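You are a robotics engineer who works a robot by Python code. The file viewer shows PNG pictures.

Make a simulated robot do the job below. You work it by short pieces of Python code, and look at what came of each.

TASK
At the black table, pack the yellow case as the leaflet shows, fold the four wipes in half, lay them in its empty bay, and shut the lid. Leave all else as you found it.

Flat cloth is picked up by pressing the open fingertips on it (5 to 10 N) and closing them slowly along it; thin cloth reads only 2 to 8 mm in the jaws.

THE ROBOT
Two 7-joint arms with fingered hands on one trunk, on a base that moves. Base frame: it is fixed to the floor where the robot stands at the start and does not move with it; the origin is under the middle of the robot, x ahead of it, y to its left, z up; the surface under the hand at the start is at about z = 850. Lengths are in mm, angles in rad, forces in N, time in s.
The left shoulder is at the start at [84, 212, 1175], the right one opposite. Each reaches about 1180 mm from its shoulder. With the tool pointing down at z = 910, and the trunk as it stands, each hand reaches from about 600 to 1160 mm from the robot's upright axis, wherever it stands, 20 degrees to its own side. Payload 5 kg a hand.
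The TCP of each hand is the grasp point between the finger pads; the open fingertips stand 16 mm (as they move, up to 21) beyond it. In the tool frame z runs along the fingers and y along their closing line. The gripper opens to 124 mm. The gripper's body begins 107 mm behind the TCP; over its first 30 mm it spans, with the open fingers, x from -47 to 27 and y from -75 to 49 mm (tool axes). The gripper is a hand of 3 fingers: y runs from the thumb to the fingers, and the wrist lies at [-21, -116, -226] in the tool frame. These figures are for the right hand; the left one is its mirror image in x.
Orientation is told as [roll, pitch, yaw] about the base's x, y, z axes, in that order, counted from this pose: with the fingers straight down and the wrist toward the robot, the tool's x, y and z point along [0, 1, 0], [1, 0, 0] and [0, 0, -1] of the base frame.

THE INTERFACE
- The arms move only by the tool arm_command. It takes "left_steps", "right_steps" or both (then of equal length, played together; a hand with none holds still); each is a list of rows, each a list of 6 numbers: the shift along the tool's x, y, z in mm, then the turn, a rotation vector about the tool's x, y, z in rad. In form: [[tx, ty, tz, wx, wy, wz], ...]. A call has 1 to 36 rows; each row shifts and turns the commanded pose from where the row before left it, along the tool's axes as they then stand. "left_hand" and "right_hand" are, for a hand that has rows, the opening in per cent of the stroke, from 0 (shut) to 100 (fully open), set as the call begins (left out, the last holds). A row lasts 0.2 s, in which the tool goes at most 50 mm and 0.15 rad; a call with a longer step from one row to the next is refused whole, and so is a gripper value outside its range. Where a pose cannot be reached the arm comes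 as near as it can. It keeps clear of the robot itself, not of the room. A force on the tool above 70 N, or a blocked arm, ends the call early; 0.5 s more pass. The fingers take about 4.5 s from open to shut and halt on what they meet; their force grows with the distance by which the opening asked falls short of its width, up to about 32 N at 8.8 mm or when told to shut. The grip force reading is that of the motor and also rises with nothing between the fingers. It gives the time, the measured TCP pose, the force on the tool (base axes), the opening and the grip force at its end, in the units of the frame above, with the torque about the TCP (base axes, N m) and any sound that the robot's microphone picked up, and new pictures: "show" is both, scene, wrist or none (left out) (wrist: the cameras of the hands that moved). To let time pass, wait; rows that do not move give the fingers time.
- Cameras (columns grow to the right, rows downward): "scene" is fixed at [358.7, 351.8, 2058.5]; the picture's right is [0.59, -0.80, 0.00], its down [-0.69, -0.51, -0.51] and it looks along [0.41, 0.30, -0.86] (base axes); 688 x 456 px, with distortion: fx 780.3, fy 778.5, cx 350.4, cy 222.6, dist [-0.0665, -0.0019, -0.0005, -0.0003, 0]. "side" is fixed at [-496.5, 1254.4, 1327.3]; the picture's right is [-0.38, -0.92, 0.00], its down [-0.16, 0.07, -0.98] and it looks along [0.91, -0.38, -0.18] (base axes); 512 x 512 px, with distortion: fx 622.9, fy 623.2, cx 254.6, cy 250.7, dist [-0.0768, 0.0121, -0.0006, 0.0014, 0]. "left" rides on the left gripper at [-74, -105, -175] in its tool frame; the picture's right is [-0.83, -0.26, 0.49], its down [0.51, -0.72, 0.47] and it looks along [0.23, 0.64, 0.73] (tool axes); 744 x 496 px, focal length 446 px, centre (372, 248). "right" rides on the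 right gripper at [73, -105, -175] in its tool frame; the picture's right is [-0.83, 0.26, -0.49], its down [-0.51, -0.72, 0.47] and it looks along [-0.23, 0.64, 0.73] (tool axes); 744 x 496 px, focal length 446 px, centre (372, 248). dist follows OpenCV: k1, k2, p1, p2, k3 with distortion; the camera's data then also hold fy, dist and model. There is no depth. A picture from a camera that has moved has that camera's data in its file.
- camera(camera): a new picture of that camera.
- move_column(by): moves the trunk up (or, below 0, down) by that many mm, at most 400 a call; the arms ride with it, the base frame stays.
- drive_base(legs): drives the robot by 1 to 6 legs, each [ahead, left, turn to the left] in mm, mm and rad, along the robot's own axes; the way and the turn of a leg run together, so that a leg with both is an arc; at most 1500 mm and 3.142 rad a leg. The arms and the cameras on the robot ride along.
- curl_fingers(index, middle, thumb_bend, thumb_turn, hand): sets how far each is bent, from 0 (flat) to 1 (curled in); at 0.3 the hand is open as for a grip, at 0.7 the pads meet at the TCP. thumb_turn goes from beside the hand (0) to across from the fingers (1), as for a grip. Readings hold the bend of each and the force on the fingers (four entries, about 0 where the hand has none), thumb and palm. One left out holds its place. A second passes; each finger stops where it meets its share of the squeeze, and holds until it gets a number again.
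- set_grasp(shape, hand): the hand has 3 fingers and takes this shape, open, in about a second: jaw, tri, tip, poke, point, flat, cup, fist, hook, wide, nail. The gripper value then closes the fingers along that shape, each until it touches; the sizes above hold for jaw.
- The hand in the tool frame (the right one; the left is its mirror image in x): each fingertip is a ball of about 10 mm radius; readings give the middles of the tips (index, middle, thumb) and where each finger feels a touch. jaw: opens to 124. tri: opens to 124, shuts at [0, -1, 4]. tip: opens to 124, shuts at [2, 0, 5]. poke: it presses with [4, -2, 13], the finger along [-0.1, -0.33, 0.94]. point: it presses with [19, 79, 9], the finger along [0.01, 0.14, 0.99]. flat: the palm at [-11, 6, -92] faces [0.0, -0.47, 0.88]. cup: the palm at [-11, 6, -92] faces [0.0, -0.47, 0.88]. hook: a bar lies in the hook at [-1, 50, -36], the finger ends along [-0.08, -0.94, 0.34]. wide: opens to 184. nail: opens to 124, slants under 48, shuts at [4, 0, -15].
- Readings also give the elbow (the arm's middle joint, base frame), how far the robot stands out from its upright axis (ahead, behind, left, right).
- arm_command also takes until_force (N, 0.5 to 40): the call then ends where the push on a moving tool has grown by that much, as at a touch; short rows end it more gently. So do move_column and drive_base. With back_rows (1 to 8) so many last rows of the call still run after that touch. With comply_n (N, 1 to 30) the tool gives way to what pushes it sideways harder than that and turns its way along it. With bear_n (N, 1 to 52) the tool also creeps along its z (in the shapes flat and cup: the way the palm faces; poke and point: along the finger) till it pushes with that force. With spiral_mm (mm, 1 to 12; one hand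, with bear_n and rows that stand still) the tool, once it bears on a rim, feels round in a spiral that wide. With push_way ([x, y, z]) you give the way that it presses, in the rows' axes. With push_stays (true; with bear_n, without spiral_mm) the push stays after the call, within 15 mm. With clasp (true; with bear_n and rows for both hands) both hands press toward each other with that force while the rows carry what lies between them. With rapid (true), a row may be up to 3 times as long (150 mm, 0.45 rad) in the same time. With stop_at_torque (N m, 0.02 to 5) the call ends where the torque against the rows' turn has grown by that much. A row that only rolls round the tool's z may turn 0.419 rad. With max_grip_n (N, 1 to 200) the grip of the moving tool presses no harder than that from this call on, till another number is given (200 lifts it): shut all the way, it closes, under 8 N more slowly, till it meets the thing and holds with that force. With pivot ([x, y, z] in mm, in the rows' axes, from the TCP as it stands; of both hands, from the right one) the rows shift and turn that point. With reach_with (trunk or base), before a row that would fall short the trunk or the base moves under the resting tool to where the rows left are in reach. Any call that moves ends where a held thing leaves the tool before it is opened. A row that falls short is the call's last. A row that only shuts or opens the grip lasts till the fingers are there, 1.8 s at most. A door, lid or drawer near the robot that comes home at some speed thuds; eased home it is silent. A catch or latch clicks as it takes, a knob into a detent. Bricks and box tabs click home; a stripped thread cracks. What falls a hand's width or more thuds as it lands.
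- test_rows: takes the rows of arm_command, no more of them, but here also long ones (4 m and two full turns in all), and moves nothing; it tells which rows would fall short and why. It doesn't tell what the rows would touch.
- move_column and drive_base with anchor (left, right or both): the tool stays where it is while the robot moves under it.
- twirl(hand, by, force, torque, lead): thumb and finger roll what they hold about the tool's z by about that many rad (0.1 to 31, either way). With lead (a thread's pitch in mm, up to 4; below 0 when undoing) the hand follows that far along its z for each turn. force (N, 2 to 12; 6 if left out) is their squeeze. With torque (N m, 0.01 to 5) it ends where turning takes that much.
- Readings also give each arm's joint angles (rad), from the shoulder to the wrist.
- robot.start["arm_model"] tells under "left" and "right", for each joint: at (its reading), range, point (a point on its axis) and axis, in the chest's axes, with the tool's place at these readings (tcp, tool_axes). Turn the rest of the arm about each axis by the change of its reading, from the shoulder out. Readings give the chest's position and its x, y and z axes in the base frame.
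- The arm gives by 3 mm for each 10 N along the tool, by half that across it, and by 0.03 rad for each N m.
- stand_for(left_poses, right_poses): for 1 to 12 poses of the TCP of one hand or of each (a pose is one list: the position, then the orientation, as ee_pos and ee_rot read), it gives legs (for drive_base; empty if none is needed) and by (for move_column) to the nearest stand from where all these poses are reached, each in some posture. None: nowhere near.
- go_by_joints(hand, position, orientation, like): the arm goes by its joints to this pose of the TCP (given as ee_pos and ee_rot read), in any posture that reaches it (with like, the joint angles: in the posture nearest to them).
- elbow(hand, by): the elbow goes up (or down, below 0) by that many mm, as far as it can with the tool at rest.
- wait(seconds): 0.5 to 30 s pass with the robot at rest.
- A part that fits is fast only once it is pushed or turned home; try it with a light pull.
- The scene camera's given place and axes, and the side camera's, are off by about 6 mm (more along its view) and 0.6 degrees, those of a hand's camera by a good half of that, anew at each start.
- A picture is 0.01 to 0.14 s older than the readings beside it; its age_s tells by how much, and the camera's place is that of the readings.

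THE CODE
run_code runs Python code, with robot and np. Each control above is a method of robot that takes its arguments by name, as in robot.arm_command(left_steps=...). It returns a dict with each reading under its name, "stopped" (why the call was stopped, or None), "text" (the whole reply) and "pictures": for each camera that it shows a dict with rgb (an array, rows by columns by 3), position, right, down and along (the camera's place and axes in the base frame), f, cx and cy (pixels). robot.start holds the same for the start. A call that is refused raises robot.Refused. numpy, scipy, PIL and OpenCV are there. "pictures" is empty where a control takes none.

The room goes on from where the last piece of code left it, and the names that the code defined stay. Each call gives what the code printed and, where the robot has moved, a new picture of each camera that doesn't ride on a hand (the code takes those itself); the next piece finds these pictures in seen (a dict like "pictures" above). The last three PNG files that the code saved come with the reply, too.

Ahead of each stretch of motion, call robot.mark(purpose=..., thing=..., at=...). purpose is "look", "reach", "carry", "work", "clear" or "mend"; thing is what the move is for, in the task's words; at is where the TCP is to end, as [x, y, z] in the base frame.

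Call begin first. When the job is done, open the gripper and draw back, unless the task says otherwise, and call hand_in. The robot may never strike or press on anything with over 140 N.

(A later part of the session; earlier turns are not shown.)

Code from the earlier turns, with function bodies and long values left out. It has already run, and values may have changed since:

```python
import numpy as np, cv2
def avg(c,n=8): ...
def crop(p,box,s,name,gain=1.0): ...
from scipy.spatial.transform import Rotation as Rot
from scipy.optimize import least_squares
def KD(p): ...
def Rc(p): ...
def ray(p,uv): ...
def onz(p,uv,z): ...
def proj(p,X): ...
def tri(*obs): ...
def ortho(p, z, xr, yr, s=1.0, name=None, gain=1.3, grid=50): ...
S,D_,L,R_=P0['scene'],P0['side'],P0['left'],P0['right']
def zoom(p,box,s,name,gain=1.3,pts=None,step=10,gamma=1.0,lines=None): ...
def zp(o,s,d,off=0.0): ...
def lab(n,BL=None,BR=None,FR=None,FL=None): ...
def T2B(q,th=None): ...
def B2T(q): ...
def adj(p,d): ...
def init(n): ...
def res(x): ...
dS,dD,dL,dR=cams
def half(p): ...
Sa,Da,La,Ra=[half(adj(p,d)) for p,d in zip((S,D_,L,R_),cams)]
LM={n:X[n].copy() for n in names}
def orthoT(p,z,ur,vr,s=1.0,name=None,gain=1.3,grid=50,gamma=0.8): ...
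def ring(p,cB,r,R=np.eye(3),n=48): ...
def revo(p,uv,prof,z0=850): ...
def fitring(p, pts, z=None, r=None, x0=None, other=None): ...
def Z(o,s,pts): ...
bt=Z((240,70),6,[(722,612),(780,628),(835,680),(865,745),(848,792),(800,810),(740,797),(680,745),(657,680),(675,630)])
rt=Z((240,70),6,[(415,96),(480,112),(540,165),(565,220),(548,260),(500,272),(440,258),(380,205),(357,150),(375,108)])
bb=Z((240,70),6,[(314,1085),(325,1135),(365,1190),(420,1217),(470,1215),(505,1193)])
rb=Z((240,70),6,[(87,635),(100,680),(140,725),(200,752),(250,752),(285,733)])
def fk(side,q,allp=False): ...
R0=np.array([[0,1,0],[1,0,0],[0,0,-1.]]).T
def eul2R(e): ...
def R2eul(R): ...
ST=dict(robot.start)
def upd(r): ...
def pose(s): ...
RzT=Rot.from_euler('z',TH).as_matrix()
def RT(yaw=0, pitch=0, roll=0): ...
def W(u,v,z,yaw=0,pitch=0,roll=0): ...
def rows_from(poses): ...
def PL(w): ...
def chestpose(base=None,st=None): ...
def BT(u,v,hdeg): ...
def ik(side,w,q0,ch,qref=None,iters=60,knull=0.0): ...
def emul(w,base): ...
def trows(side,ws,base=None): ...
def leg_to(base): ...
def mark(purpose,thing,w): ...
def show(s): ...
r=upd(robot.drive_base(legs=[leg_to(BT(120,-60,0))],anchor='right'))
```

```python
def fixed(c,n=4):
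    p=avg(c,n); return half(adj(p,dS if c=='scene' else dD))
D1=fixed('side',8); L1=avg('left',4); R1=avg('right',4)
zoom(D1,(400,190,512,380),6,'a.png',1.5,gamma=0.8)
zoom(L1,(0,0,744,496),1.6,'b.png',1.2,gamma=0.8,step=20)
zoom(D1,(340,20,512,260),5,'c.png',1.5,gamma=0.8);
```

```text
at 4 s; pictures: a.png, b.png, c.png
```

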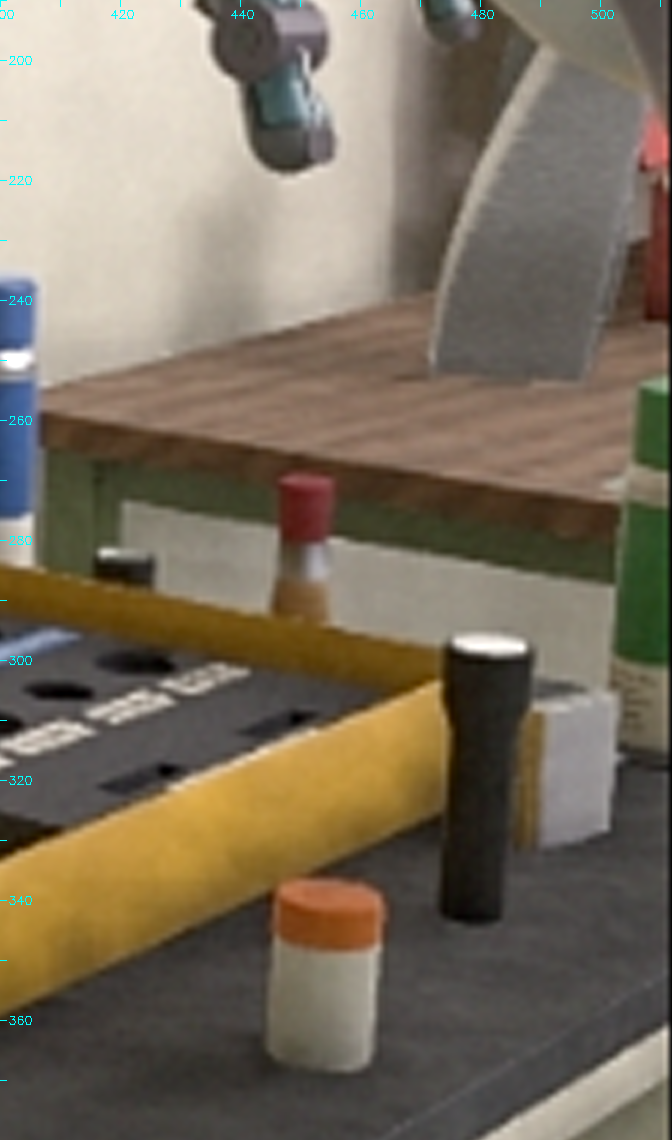

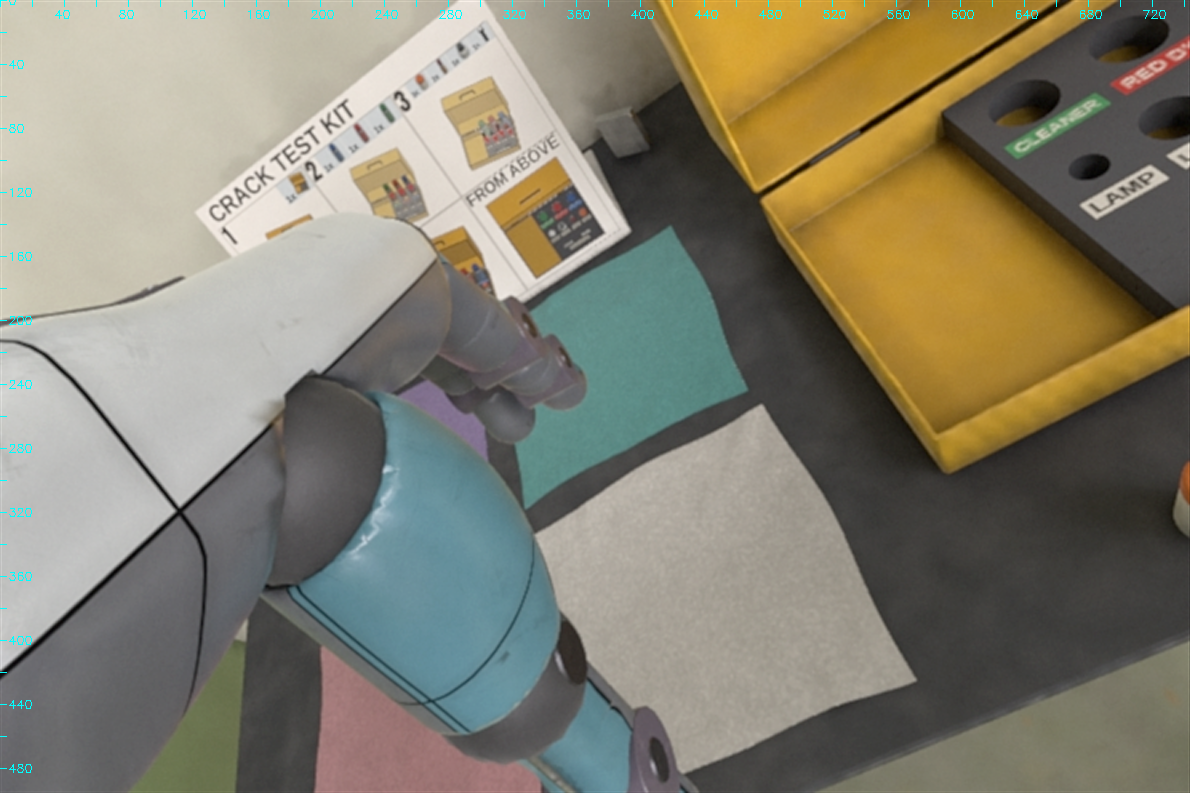

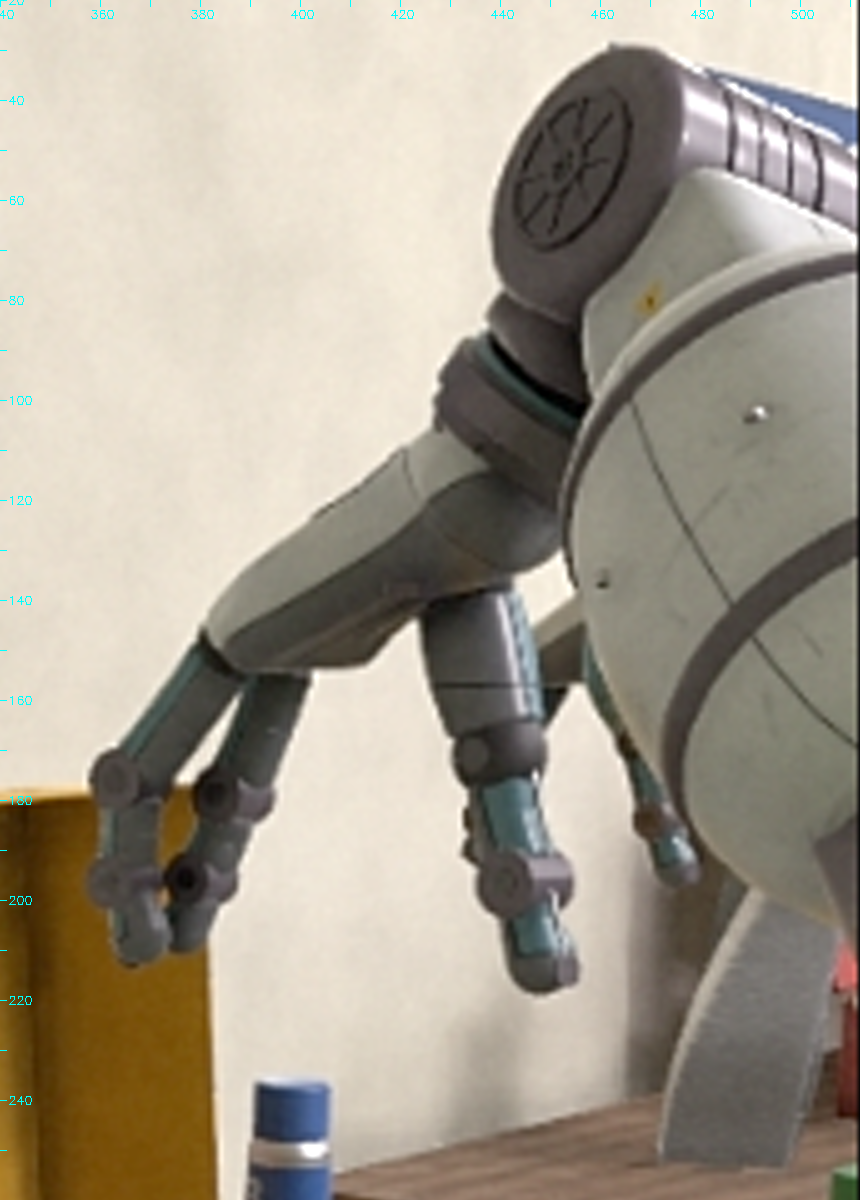

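```python
print('green',B2T(onz(D1,(511,315.5),850)),B2T(onz(D1,(513,253.5),1017)))
print('lamp',B2T(tri((D1,(400+489/6,190+644/6)),(La,(400+1158/4,749/4)))[0]),B2T(onz(D1,(400+471/6,190+913/6),850)))
print('pot',B2T(onz(D1,(400+320/6,190+1058/6),850)))
print('blk',B2T(tri((D1,(400+543/6,190+711/6)),(La,(400+1324/4,570/4)))[0]),B2T(onz(D1,(400+538/6,190+848/6),850)),B2T(onz(D1,(400+611/6,190+831/6),850)))
def sphere_outline(p,c,r):
    d=c-np.array(p['position']); n=np.linalg.norm(d); d/=n
    a=np.cross(d,[0,0,1.]);a/=np.linalg.norm(a);b=np.cross(d,a)
    return ring(p,c-d*r*r/n,r*np.sqrt(1-r*r/n/n),np.array([a,b,d]).T)
def tips(s):
    p,R=pose(s); return [p+R@np.array(t) for t in ST[s+'_fingertips']]
for s,im,box,nm in (('left',L1,(280,170,400,300),'a.png'),('right',R1,(344,170,464,300),'b.png')):
    zoom(im,box,7,nm,1.3,gamma=0.8,lines=[sphere_outline(half(im),t,10) for t in tips(s)[:2]])
    p,R=pose(s); print(s,R.T@(im['position']-p),(R.T@Rc(im)).T.round(3))
# foam reference and automatic pose refinement
UR,VR,SS=(700,1000),(-170,130),3
REF=orthoT(La,887.9,UR,VR,SS,None,1.0,0,1.0)
REFS=orthoT(Sa,887.9,UR,VR,SS,None,1.0,0,1.0)
PATCH=[]
for n in ('cle','red','dev','lam','lou','bru','pot','tes'):
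    q=np.array([B2T(LM[n+'_'+k]) for k in('BL','BR','FL','FR')]); uc=q[:,0].mean(); v0,v1=q[:,1].min(),q[:,1].max()
    for vc in ((v0+8,v1-8) if n!='tes' else (v0+8,(v0+v1)/2,v1-8)): PATCH.append((n,uc,vc))
def feat(im):
    g=im.astype(np.float32).max(2); return cv2.GaussianBlur(g,(0,0),1.5)
def foam_obs(p,search=10,thr=0.85):
    O=feat(orthoT(p,887.9,UR,VR,SS,None,1.0,0,1.0)); out=[]
    for n,uc,vc in PATCH:
        F=feat(REFS if n in('cle','red','dev') else REF)
        r,c=int(round((UR[1]-uc)*SS)),int(round((VR[1]-vc)*SS)); h=13*SS; w=12*SS; m=search*SS
        Tm=F[r-h:r+h+1,c-w:c+w+1]
        Op=np.pad(O,m+h,mode='constant'); win=Op[r+h-h:r+h+h+2*m+1,c+h-w:c+h+w+2*m+1]
        cc=cv2.matchTemplate(win,Tm,cv2.TM_CCOEFF_NORMED); _,mx,_,(j,i)=cv2.minMaxLoc(cc)
        if mx<thr or min(i,j)==0 or i==cc.shape[0]-1 or j==cc.shape[1]-1: continue
        di=0.5*(cc[i-1,j]-cc[i+1,j])/(cc[i-1,j]-2*mx+cc[i+1,j]); dj=0.5*(cc[i,j-1]-cc[i,j+1])/(cc[i,j-1]-2*mx+cc[i,j+1])
        u0,v0=UR[1]-r/SS,VR[1]-c/SS
        uv=proj(p,T2B([u0-(i+di-m)/SS,v0-(j+dj-m)/SS,887.9]))[0]
        if 12<uv[0]<p['rgb'].shape[1]-12 and 12<uv[1]<p['rgb'].shape[0]-12: out.append((n,T2B([u0,v0,887.9]),uv,mx))
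    return out
def camfix(p,sp=4,sr=0.005,extra=(),verbose=True):
    q=p
    for it in range(3):
        ob=foam_obs(q,12 if it==0 else 5)+list(extra)
        if len(ob)<2: print('few matches',len(ob)); return None
        Xs=np.array([o[1] for o in ob]); uv=np.array([o[2] for o in ob])
        f=lambda d:np.r_[((proj(adj(p,d),Xs)-uv)/0.4).ravel(),d[:3]/sp,d[3:]/sr]
        s=least_squares(f,np.zeros(6),loss='soft_l1',x_scale=[1,1,1,.002,.002,.002]); q=adj(p,s.x)
    if verbose: print('camfix',[o[0] for o in ob],'rms px',(np.sqrt(np.mean(s.fun[:-6]**2))*0.4).round(2),'d cam',s.x[:3].round(1),np.degrees(s.x[3:]).round(2),'shift T',B2T(q['position']-p['position']).round(1))
    q['obs']=ob; return q
R1f=camfix(half(R1)); R0f=camfix(half(R_)); L0f=camfix(half(L))
```

```text
green [ 658.7  -267.63  850.  ] [ 671.65 -281.29 1017.  ]
lamp [623.53  -2.2  957.69] [621.39   2.17 850.  ]
pot [588.1  186.72 850.  ]
blk [641.35 -96.86 907.88] [639.08 -95.09 850.  ] [ 626.94 -138.4   850.  ]
left [ -74.05 -104.68 -174.3 ] [[-0.83 -0.26  0.49]
 [ 0.51 -0.72  0.47]
 [ 0.23  0.64  0.73]]
right [  74.39 -105.78 -174.45] [[-0.83  0.26 -0.49]
 [-0.51 -0.72  0.47]
 [-0.23  0.64  0.73]]
camfix ['red', 'dev', 'dev', 'bru', 'pot', 'pot'] rms px 0.13 d cam [-6.6  2.3 11.4] [ 0.   -0.18 -0.2 ] shift T [  4.3   0.1 -12.7]
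camfix ['red', 'dev', 'dev', 'bru', 'pot', 'pot'] rms px 0.16 d cam [-7.4  2.  11.7] [ 0.   -0.2  -0.21] shift T [  4.8   0.7 -13.1]
camfix ['cle', 'cle', 'red', 'red', 'dev', 'dev', 'lam', 'lam', 'lou', 'lou', 'bru', 'bru', 'pot', 'pot', 'tes', 'tes', 'tes'] rms px 0.07 d cam [-2.2 -4.6 -7.2] [ 0.51 -0.11 -0.37] shift T [-1.5 -1.8  8.4]
at 4 s; pictures: a.png, b.png
```

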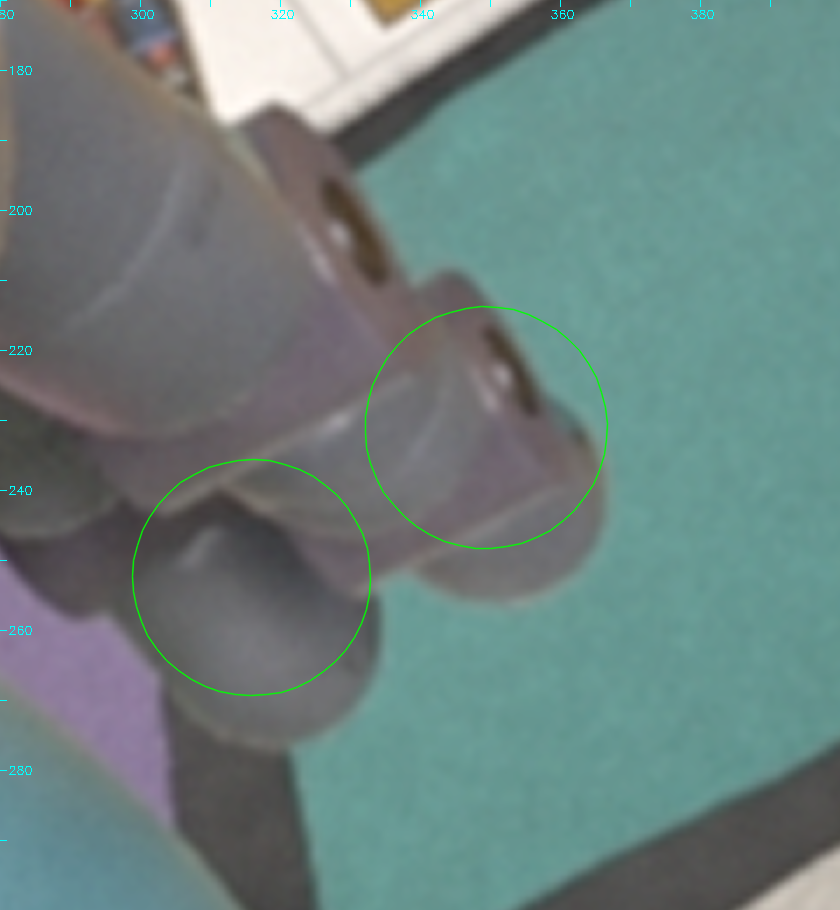

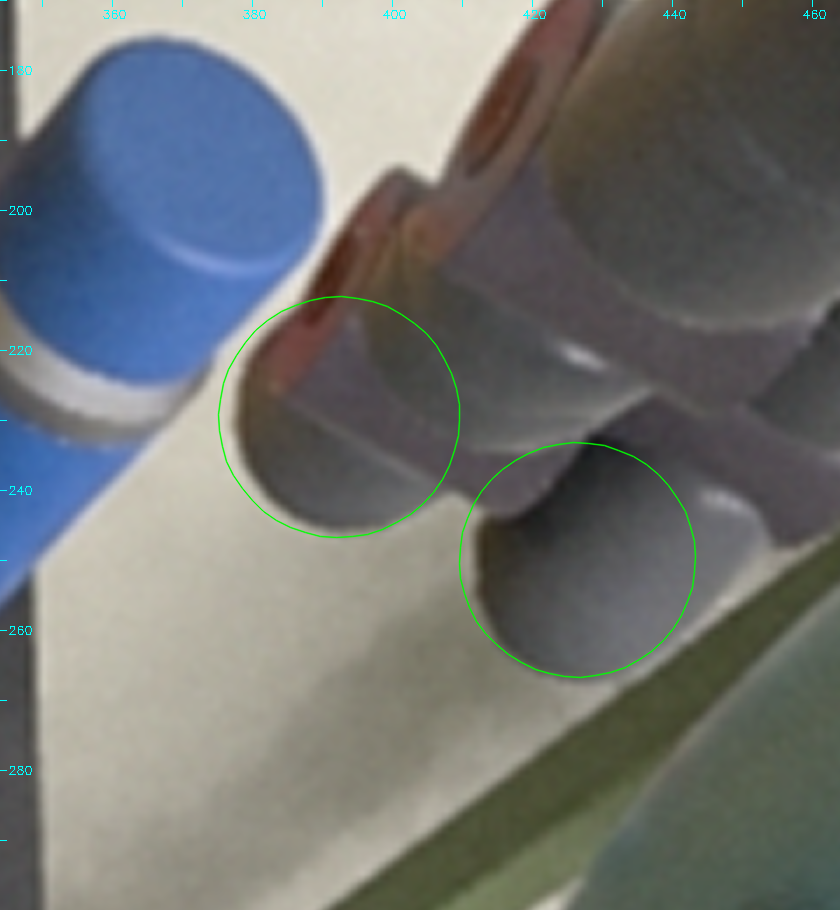

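```python
for yb,yr in [(0,20),(10,25),(0,15)]:
    print(yb,yr,trows('right',[W(1000,-300,1100,yb),W(1047,-305,1060,yb),W(1047,-305,990,yb),W(1047,-305,1075,yb),W(930,-220,1080,10),W(938,-106,1060,15),W(938,-106,995,15),W(930,-106,1060,15),W(930,-260,1080,15),W(1100,-280,1080,yr),W(1158,-246,1060,yr),W(1158,-246,990,yr),W(1158,-246,1080,yr),W(930,-260,1080,15),W(860,-18,1080,10),W(938,-18,1050,10),W(938,-18,995,10),W(800,-18,1080,10),W(665,-275,1080,-10),W(665,-275,995,-10)]))
ch=chestpose(); q=np.array(ST['right_joint angles'])
for w in [W(1047,-305,990,0),W(1158,-246,990,20),W(938,-106,995,15),W(665,-275,995,-10)]:
    a=ik('right',w,q,ch,knull=0.3); print(a[0],round(a[1]),a[3][3].round())
```

```text
0 20 right hand would fall short: row 11, 12, 13, 20 (row 11: joint 7 at its end (1 is at the shoulder); short by 19.0 mm and 0.0 rad; the last pose is in reach with the trunk moved by -100.0 mm; with reach_with the robot looks for a place from which the rows are in reach)
10 25 right hand would fall short: row 10, 11, 12, 13, 20 (row 10: joint 7 at its end (1 is at the shoulder); short by 14.0 mm and 0.017 rad; the last pose is in reach with the trunk moved by -100.0 mm; with reach_with the robot looks for a place from which the rows are in reach)
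0 15 right hand would fall short: row 20 (row 20: joint 4 at its end (1 is at the shoulder); short by 32.0 mm and 0.0 rad; the last pose is in reach with the trunk moved by -100.0 mm; with reach_with the robot looks for a place from which the rows are in reach)
[ 2.19  0.79 -1.59  1.47 -1.97  1.12 -2.35] 0 [ 568. -580. 1199.]
[ 2.15  0.49 -1.53  0.93 -1.65  0.99 -3.  ] 1 [ 643. -462. 1189.]
[ 2.2   0.67 -1.59  1.77 -2.01  1.18 -2.2 ] 0 [ 602. -535. 1208.]
[ 2.15  1.19 -1.46  2.51 -2.1   1.6  -1.65] 8 [ 419. -698. 1185.]
at 4 s; pictures: scene, side
```

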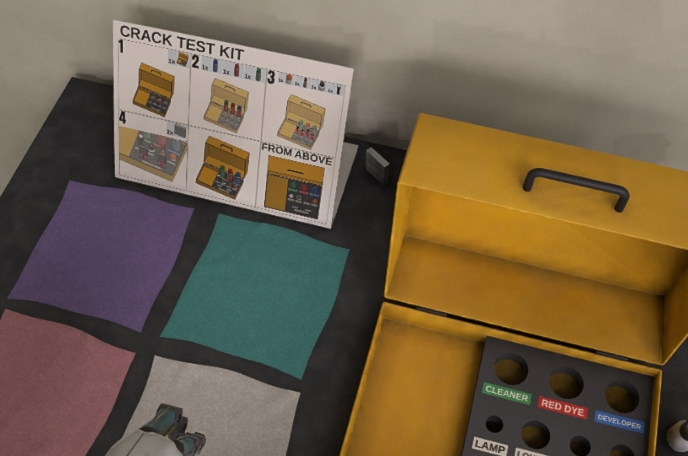

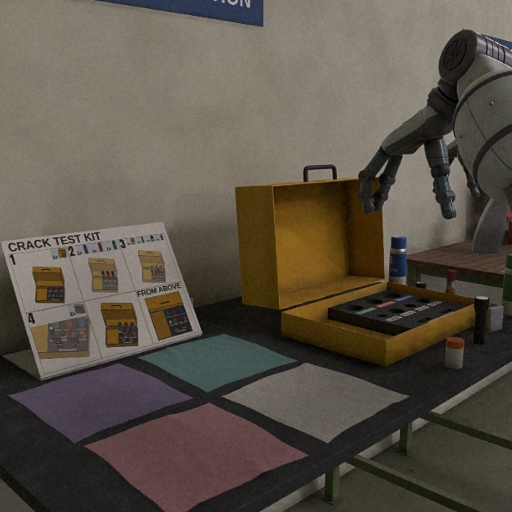

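```python
def lerp(a,b,t):
    return (a[0]+(b[0]-a[0])*t, a[1]@Rot.from_rotvec(Rot.from_matrix(a[1].T@b[1]).as_rotvec()*t).as_matrix())
def dist(a,b): return np.linalg.norm(a[0]-b[0]),np.linalg.norm(Rot.from_matrix(a[1].T@b[1]).as_rotvec())
def dense(ws,blend=40):
    pts=[ws[0]]; cur=ws[0]
    for i in range(1,len(ws)):
        if i<len(ws)-1:
            bl=blend[i-1] if isinstance(blend,(list,tuple)) else blend
            d0=max(dist(ws[i-1],ws[i])[0],1e-6); d1=max(dist(ws[i],ws[i+1])[0],1e-6)
            a=lerp(ws[i],ws[i-1],min(0.5,bl/d0)); b=lerp(ws[i],ws[i+1],min(0.5,bl/d1))
            pts+=[lerp(cur,a,t) for t in np.linspace(0,1,13)[1:]]
            pts+=[lerp(lerp(a,ws[i],t),lerp(ws[i],b,t),t) for t in np.linspace(0,1,13)[1:]]; cur=b
        else: pts+=[lerp(cur,ws[i],t) for t in np.linspace(0,1,13)[1:]]
    return pts
def timed(ws,v=40,w=0.12,blend=40,n=None,ramp=2.0):
    pts=dense(ws,blend); c=np.array([max(d/v,a/w,1e-9) for d,a in (dist(p,q) for p,q in zip(pts[:-1],pts[1:]))]); s=np.r_[0,np.cumsum(c)]
    def prof(n): 
        k=np.arange(n)+0.5; return np.minimum(1,np.minimum(k+0.25,n-k+0.25)/(ramp+0.25))
    if n is None:
        n=1
        while prof(n).sum()<s[-1]: n+=1
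    sp=prof(n); ts=np.cumsum(sp)/sp.sum()*s[-1]; out=[ws[0]]
    for t in ts:
        i=min(np.searchsorted(s,t,side='right')-1,len(c)-1); out.append(lerp(pts[i],pts[i+1],min(1,(t-s[i])/c[i])))
    return out
CMD={}
def cur(s):
    m=pose(s)
    if s in CMD:
        d,a=dist(CMD[s],m)
        if d<2.5 and a<0.02: return CMD[s]
    return m
def go(left=None,right=None,v=40,w=0.12,blend=40,hold=0,test=True,quiet=False,n=None,ramp=2.0,**kw):
    wp={s:[cur(s)]+list(x) for s,x in (('left',left),('right',right)) if x is not None}
    if n is None: n=max(len(timed(x,v,w,blend,None,ramp))-1 for x in wp.values())
    ps={s:timed(x,v,w,blend,n,ramp) for s,x in wp.items()}
    a={s+'_steps':rows_from(p)+[[0.]*6]*hold for s,p in ps.items()}
    if test:
        t=robot.test_rows(**a)['text']
        if 'fall short' in t: print('NOT RUN:',t); return None
    r=upd(robot.arm_command(**a,**kw))
    for s in ps:
        if r['stopped'] is None: CMD[s]=ps[s][-1]
        else: CMD.pop(s,None)
    if r['stopped']: print('STOPPED:',r['stopped'])
    for ln in r['text'].split('\n'):
        k=ln.split(':')[0]
        if k not in robot.start and k!='stopped': print('  >',ln)
    if not quiet:
        for s in ps: show(s)
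    return r
LOG=[]
def hc(s,n=3):
    p=half(avg(s,n)); p['tcp']=pose(s); p['tips']=np.array(ST[s+'_fingertips']); p['side']=s; LOG.append(p); return p
mark('reach','blue can',W(1047,-305,990))
r=go(right=[W(1000,-300,1095,0),W(1047,-305,1052,3)],right_hand=68)
p=hc('right'); HE={'right':np.array([-3,1,9,0,0,0.]),'left':np.array([0,-4,-7,0.006,0,-0.003])}
CAN=[(2,25.6),(120,25.6),(133,22),(167,22)]
zoom(p,(0,0,744,496),1.8,'a.png',1.2,gamma=0.8,step=20,lines=revo(adj(p,HE['right']),(1047,-305.5),CAN));
```

```text
> right joints allow a turn about the tool's z of: [2.269, -0.349]
right T [1047.9 -305.6 1052.4] yaw/pitch/roll [ 3.  -0.1  0. ] F [ 0.4  0.  -0.2] open 84.7 grip 0.1 q [ 2.24  0.78 -1.54  1.44 -1.89  1.17 -2.47] elb [ 569. -578. 1221.]
at 6 s; pictures: scene, side, a.png
```

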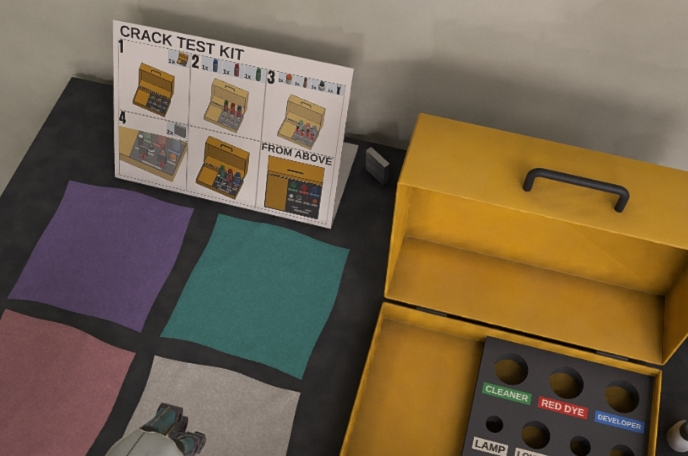

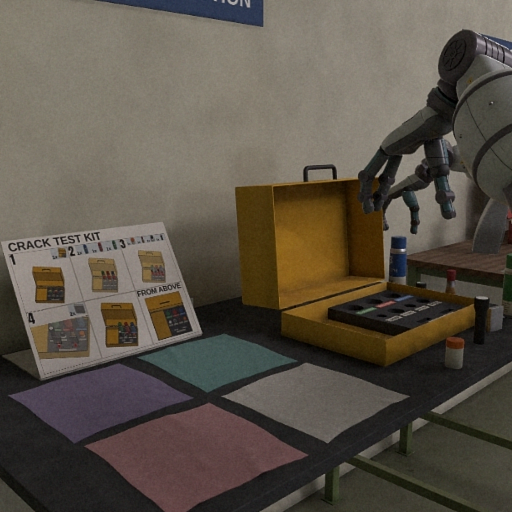

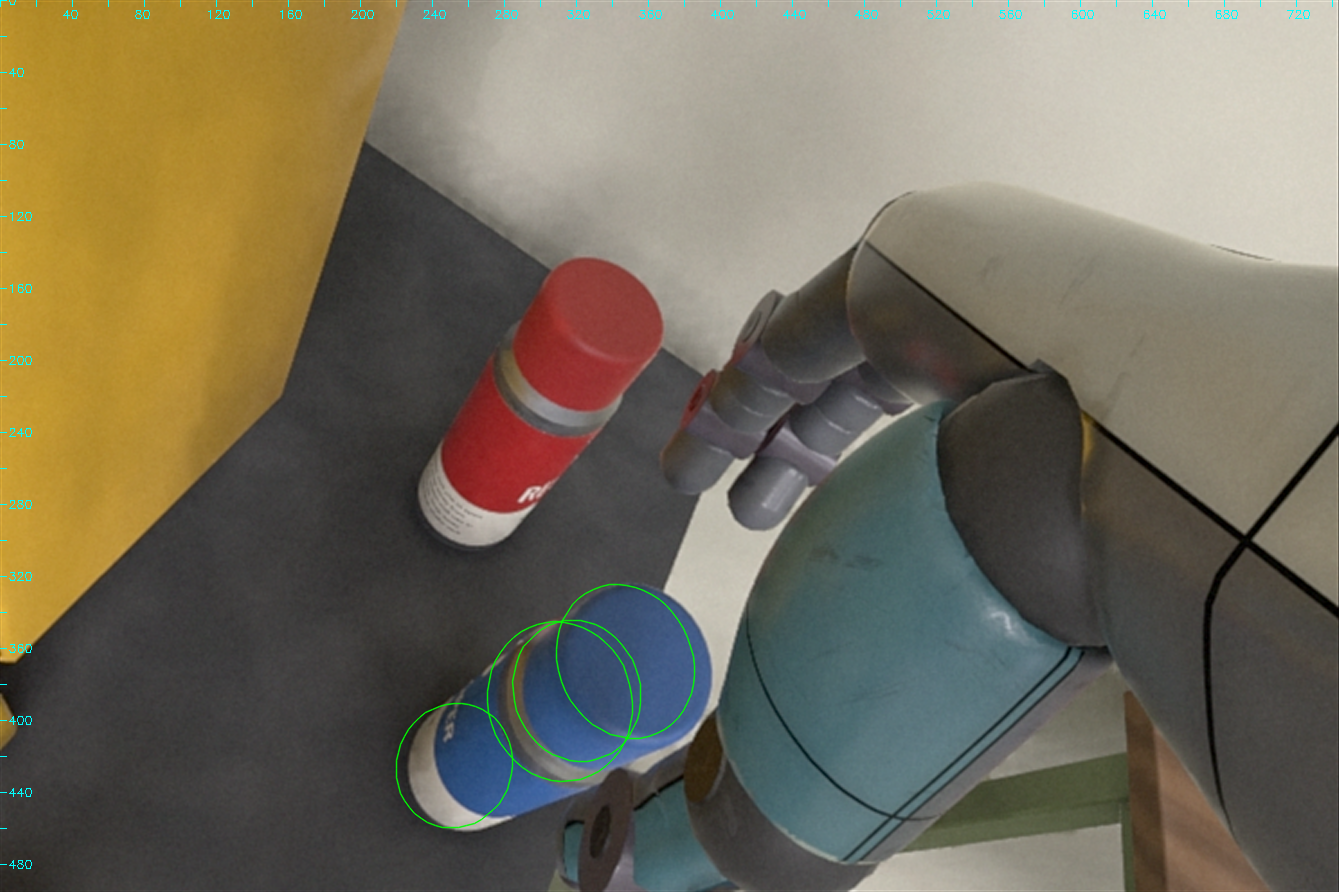

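```python
pB=p
def tipl(p,d=None):
    q=adj(p,HE[p['side']] if d is None else d); return [sphere_outline(q,p['tcp'][0]+p['tcp'][1]@t,10) for t in p['tips']]
zoom(p,(210,220,460,496),4.5,'a.png',1.3,gamma=0.8,lines=tipl(p))
zoom(p,(220,130,380,320),6,'b.png',1.3,gamma=0.8)
D2=fixed('side',6)
zoom(D2,(370,160,450,290),9,'c.png',1.4,gamma=0.8,lines=[sphere_outline(D2,t,10) for t in tips('right')]+revo(D2,(1047,-305.5),CAN));
```

```text
at 6 s; pictures: a.png, b.png, c.png
```

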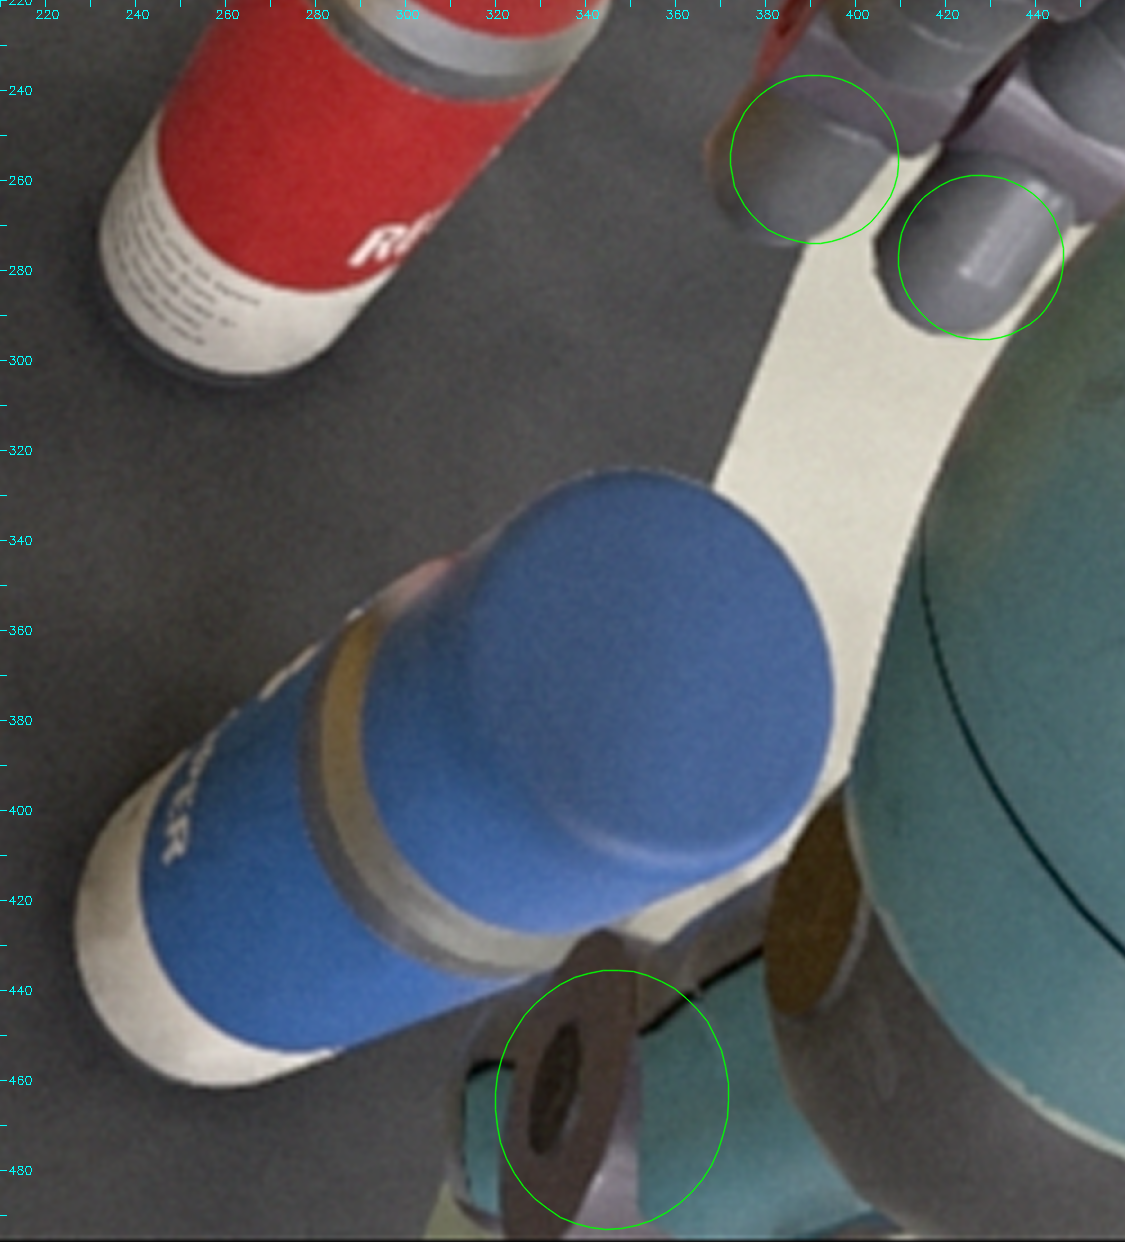

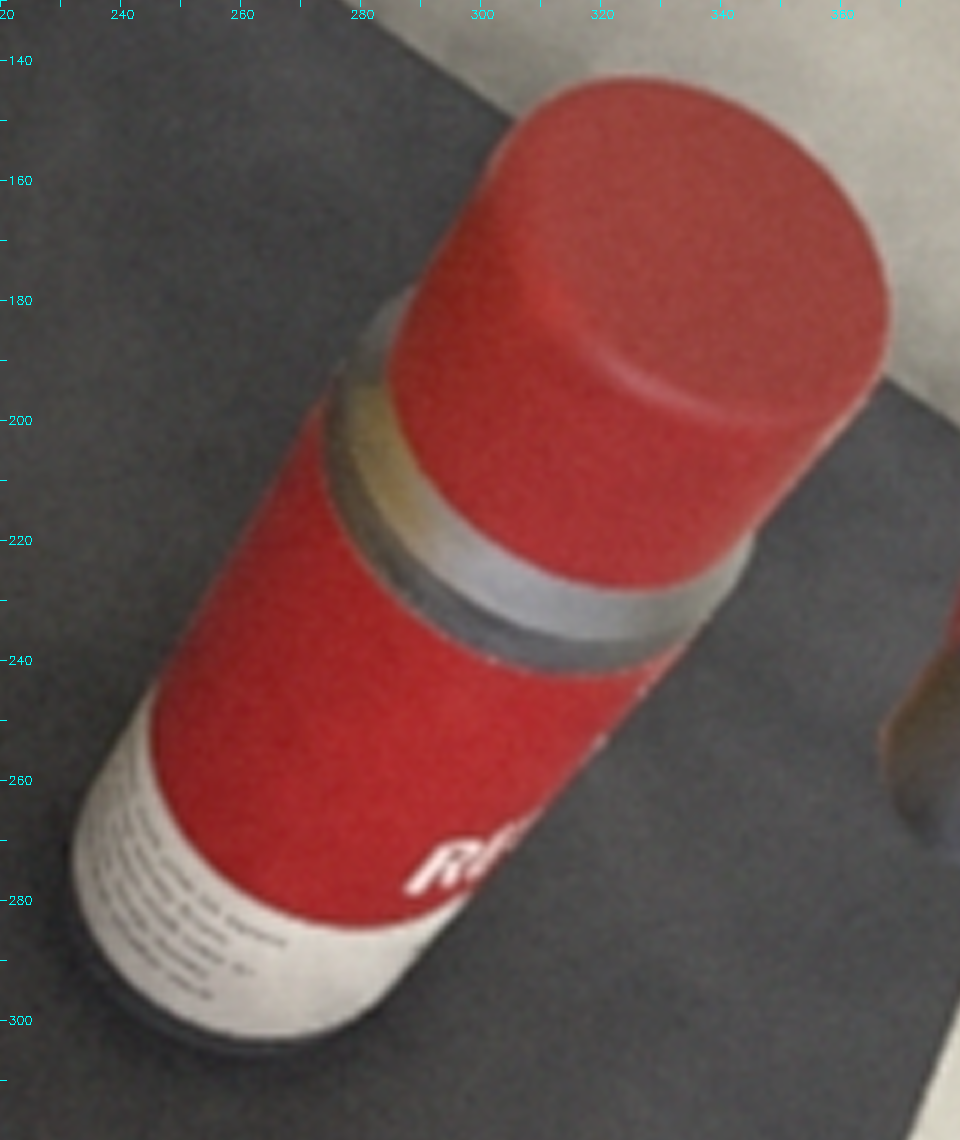

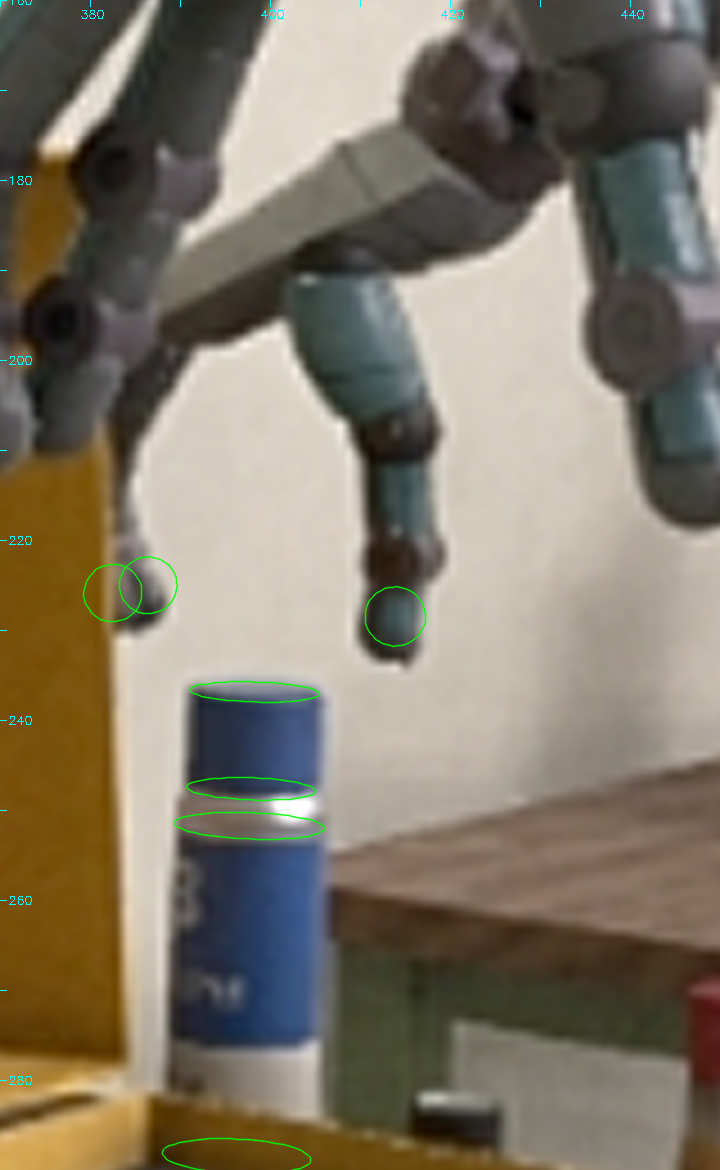

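```python
R1h=half(R1); R1h['tcp']=(np.array([826.4,106.1,1186.6]),eul2R([0.002,0,0.007])); R1h['tips']=np.array([[9.2,71.3,4.3],[-15.6,72.6,4.9],[-0.9,-71.9,1.8]]); R1h['side']='right'
def toolcam(p):
    q=dict(p); t,R=p['tcp']; q['position']=R.T@(np.array(p['position'])-t); q['right'],q['down'],q['along']=(R.T@Rc(p)).T; return q
NOM={'right':toolcam(pB)}
print(NOM['right']['position'],Rc(NOM['right']).T)
def ringres(p,pts,c,r,R=np.eye(3)):
    # signed distance in px of picked points from the projected ring
    cv=ring(p,c,r,R,120).astype(np.float32)
    out=[]
    for q in pts:
        d=np.linalg.norm(cv-q,axis=1); i=int(np.argmin(d[:-1])); a=cv[(i-1)%120].astype(float); b=cv[(i+1)%120].astype(float)
        t=(b-a)/np.linalg.norm(b-a); out.append(t[0]*(q[1]-cv[i][1])-t[1]*(q[0]-cv[i][0]))
    return np.array(out)
def ringres(p,pts,c,r,R=np.eye(3)):
    out=[]; n=R[:,2]
    for q in pts:
        o,d=ray(p,q); t=((c-o)@n)/(d@n); out.append((np.linalg.norm(o+t*d-c)-r)*p['f']/t)
    return np.array(out)
bt2=Z((210,220),4.5,[(630,467),(715,483),(790,560),(833,700),(815,790),(770,845),(540,495)])
bb2=Z((210,220),4.5,[(75,930),(90,1000),(140,1062),(215,1087),(90,860)])
rt2=Z((220,130),6,[(635,75),(720,90),(820,165),(875,245),(889,315),(560,92),(520,125)])
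rb2=Z((220,130),6,[(72,865),(90,940),(150,1005),(250,1040),(330,1032),(370,1005)])
tipobs=[(R1h,0,(395.2,228.2)),(R1h,1,(428.6,250.2)),(pB,0,(384.8,256.5)),(pB,1,(421.8,276.8))]
def truecam(p,he,pe):
    q=adj(p,he); Rr=Rot.from_rotvec(pe[3:]).as_matrix(); t=p['tcp'][0]
    q['position']=t+pe[:3]+Rr@(q['position']-t); q['right'],q['down'],q['along']=(Rr@Rc(q)).T; return q
R0h=half(R_); R0h['tcp']=(np.array(robot.start['right_ee_pos']),eul2R(robot.start['right_ee_rot']))
def f(x):
    he=x[:6]; pe0=x[6:12]; pe1=x[12:18]; b=x[18:20]; rd=x[20:22]; H,rc,rb_,hb=x[22:26]
    r=[he[:2]/3.5,he[2:3]/7,he[3:]/0.006,pe0[:3]/4,pe0[3:]/0.004,pe1[:3]/4,pe1[3:]/0.004,(pe1-pe0)[:3]/2.5,[(H-1017)/1.5,(rb_-26)/0.5,(hb-855)/3,(rc-22.3)/0.7]]
    for p,i,uv in tipobs: r.append((proj(adj(p,he),p['tcp'][0]+p['tcp'][1]@p['tips'][i])[0]-uv)/1.0)
    c0=truecam(R0h,he,pe0); c1=truecam(pB,he,pe1)
    r.append(((proj(c0,[o[1] for o in R0f['obs']])-[o[2] for o in R0f['obs']])/0.4).ravel())
    for c,(a1,a2,a3,a4) in ((c0,(bt[:4]+bt[-1:],bb,rt[:4]+rt[-1:],rb)),(c1,(bt2,bb2,rt2,rb2))):
        r+=[ringres(c,a1,T2B([*b,H-1]),rc)/0.6,ringres(c,a2,T2B([*b,hb]),rb_)/0.6,ringres(c,a3,T2B([*rd,H-1]),rc)/0.6,ringres(c,a4,T2B([*rd,hb]),rb_)/0.6]
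    r.append((proj(D2,T2B([*b,1010]))[0,0:1]-398.4)/0.4)
    r.append([(B2T(pe1[:3])[2]+4.5)/2,(B2T(pe1[:3])[0]-2.5)/2])
    return np.concatenate(r)
sc=np.r_[np.tile([1,1,1,.002,.002,.002],3),np.ones(8)]
s=least_squares(f,np.r_[np.zeros(18),1047,-305,1158,-246,1017,22,26,855],x_scale=sc,loss='soft_l1');x=s.x
print('rms',np.sqrt(np.mean(s.fun**2)));print('he',x[:3],np.degrees(x[3:6]));print('pe0',B2T(x[6:9]),np.degrees(x[9:12]));print('pe1',B2T(x[12:15]),np.degrees(x[15:18]));print(x[18:])
HE['right']=x[:6].copy(); PE=B2T(x[12:15]); OBJ=dict(blue=x[18:20].copy(),red=x[20:22].copy())
c1=truecam(pB,x[:6],x[12:18])
zoom(pB,(210,130,460,496),3.4,'a.png',1.3,gamma=0.8,lines=tipl(pB)+revo(c1,OBJ['blue'],[(x[25]-850,x[24]),(x[22]-851,x[23])])+revo(c1,OBJ['red'],[(x[25]-850,x[24]),(x[22]-851,x[23])]));
```

```text
[  74.01 -105.54 -174.89] [[-0.83  0.26 -0.49]
 [-0.51 -0.72  0.47]
 [-0.23  0.64  0.73]]
rms 0.7483964961438748
he [0.9  0.5  8.42] [ 0.01 -0.26  0.01]
pe0 [ 0.65  4.23 -6.76] [-0.04  0.07  0.12]
pe1 [ 0.32  5.34 -8.12] [ 0.13  0.07 -0.07]
[1047.19 -304.71 1158.15 -245.15 1017.12   22.76   26.09  856.51]
at 6 s; pictures: a.png
```

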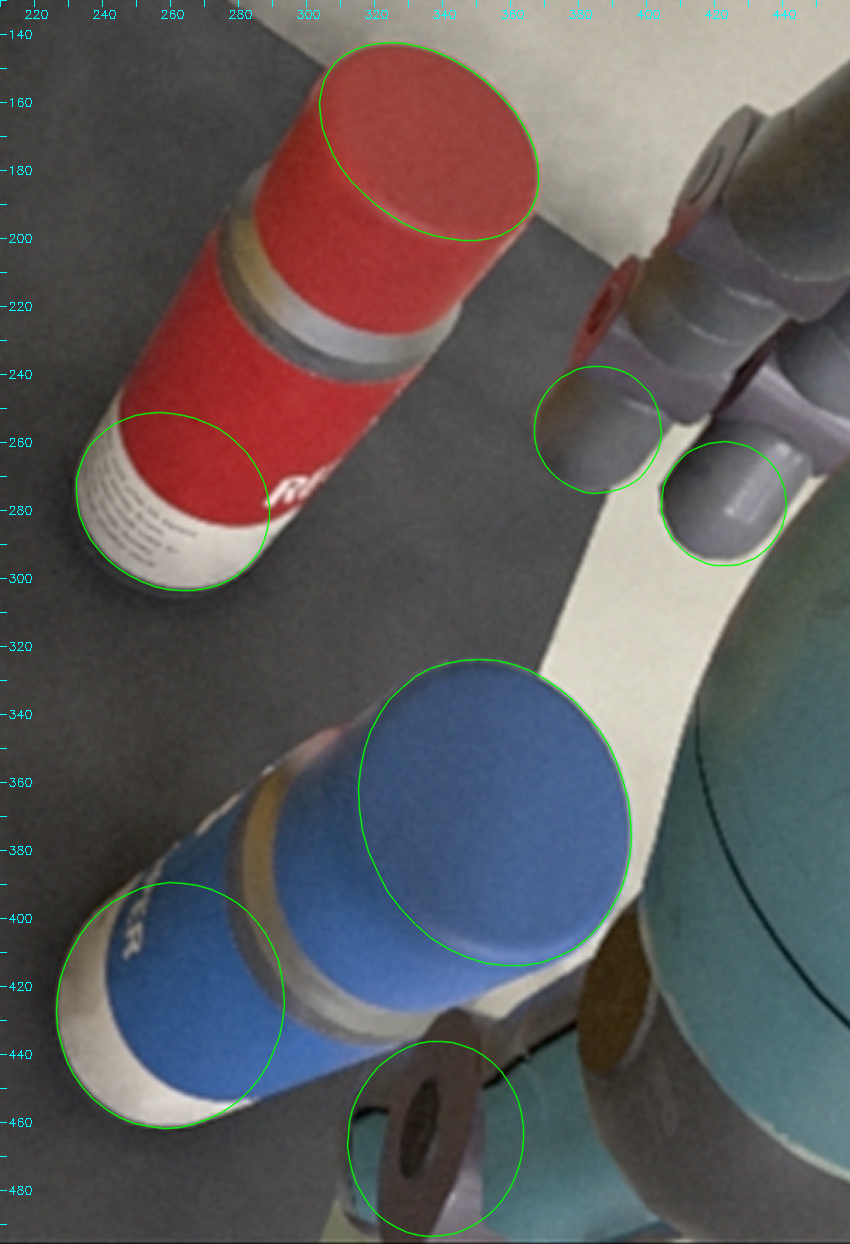

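```python
def grasp_pose(side,uv,z,yaw,pe,off=(-3.5,1.0)):
    R=RT(yaw); ox=off[0] if side=='right' else -off[0]
    return (T2B([uv[0]-pe[0],uv[1]-pe[1],z-pe[2]])-R@np.array([ox,off[1],0]),R)
def grip(side,val,n=1,**kw):
    r=upd(robot.arm_command(**{side+'_steps':[[0.]*6]*n,side+'_hand':val},**kw))
    if r['stopped']: print('STOPPED',r['stopped'])
    show(side); print('  tips',ST[side+'_fingertips'],'ff',ST[side+'_finger forces'],{k:v for k,v in r.items() if k not in robot.start}); return r
g=grasp_pose('right',OBJ['blue'],1006,3,PE)
mark('reach','blue can',g)
r=go(right=[g],v=20,right_hand=55)
r=grip('right',0,2,max_grip_n=22)
p=hc('right')
zoom(p,(210,230,460,496),4,'a.png',1.3,gamma=0.8,lines=tipl(p));
```

```text
> right joints allow a turn about the tool's z of: [2.269, -0.349]
right T [1046.5 -306.6 1013.7] yaw/pitch/roll [ 3.  -0.   0.1] F [-0.4  0.1  0.4] open 67.0 grip 0.0 q [ 2.19  0.79 -1.55  1.46 -1.92  1.13 -2.44] elb [ 566. -582. 1204.]
right T [1046.6 -306.6 1013.8] yaw/pitch/roll [ 3.  -0.   0.1] F [0.3 0.2 0. ] open 36.3 grip 21.6 q [ 2.19  0.79 -1.55  1.46 -1.93  1.13 -2.44] elb [ 566. -582. 1204.]
  tips [[8.5, 25.6, 4.4], [-16.6, 28.4, 5.0], [0.0, -30.6, 2.6]] ff [13.1, 6.2, 0.0, 0.1, 18.9, 0.0] {'left_mean force': [0.25, 0.04, 0.07], 'right_mean force': [-0.13, 0.01, 0.38], 'right_touch': [[6.6, 20.1, 4.6], [-14.0, 21.0, 4.5], [-1.0, -23.0, 2.6]], "right joints allow a turn about the tool's z of": [2.269, -0.349]}
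at 10 s; pictures: scene, side, a.png
```

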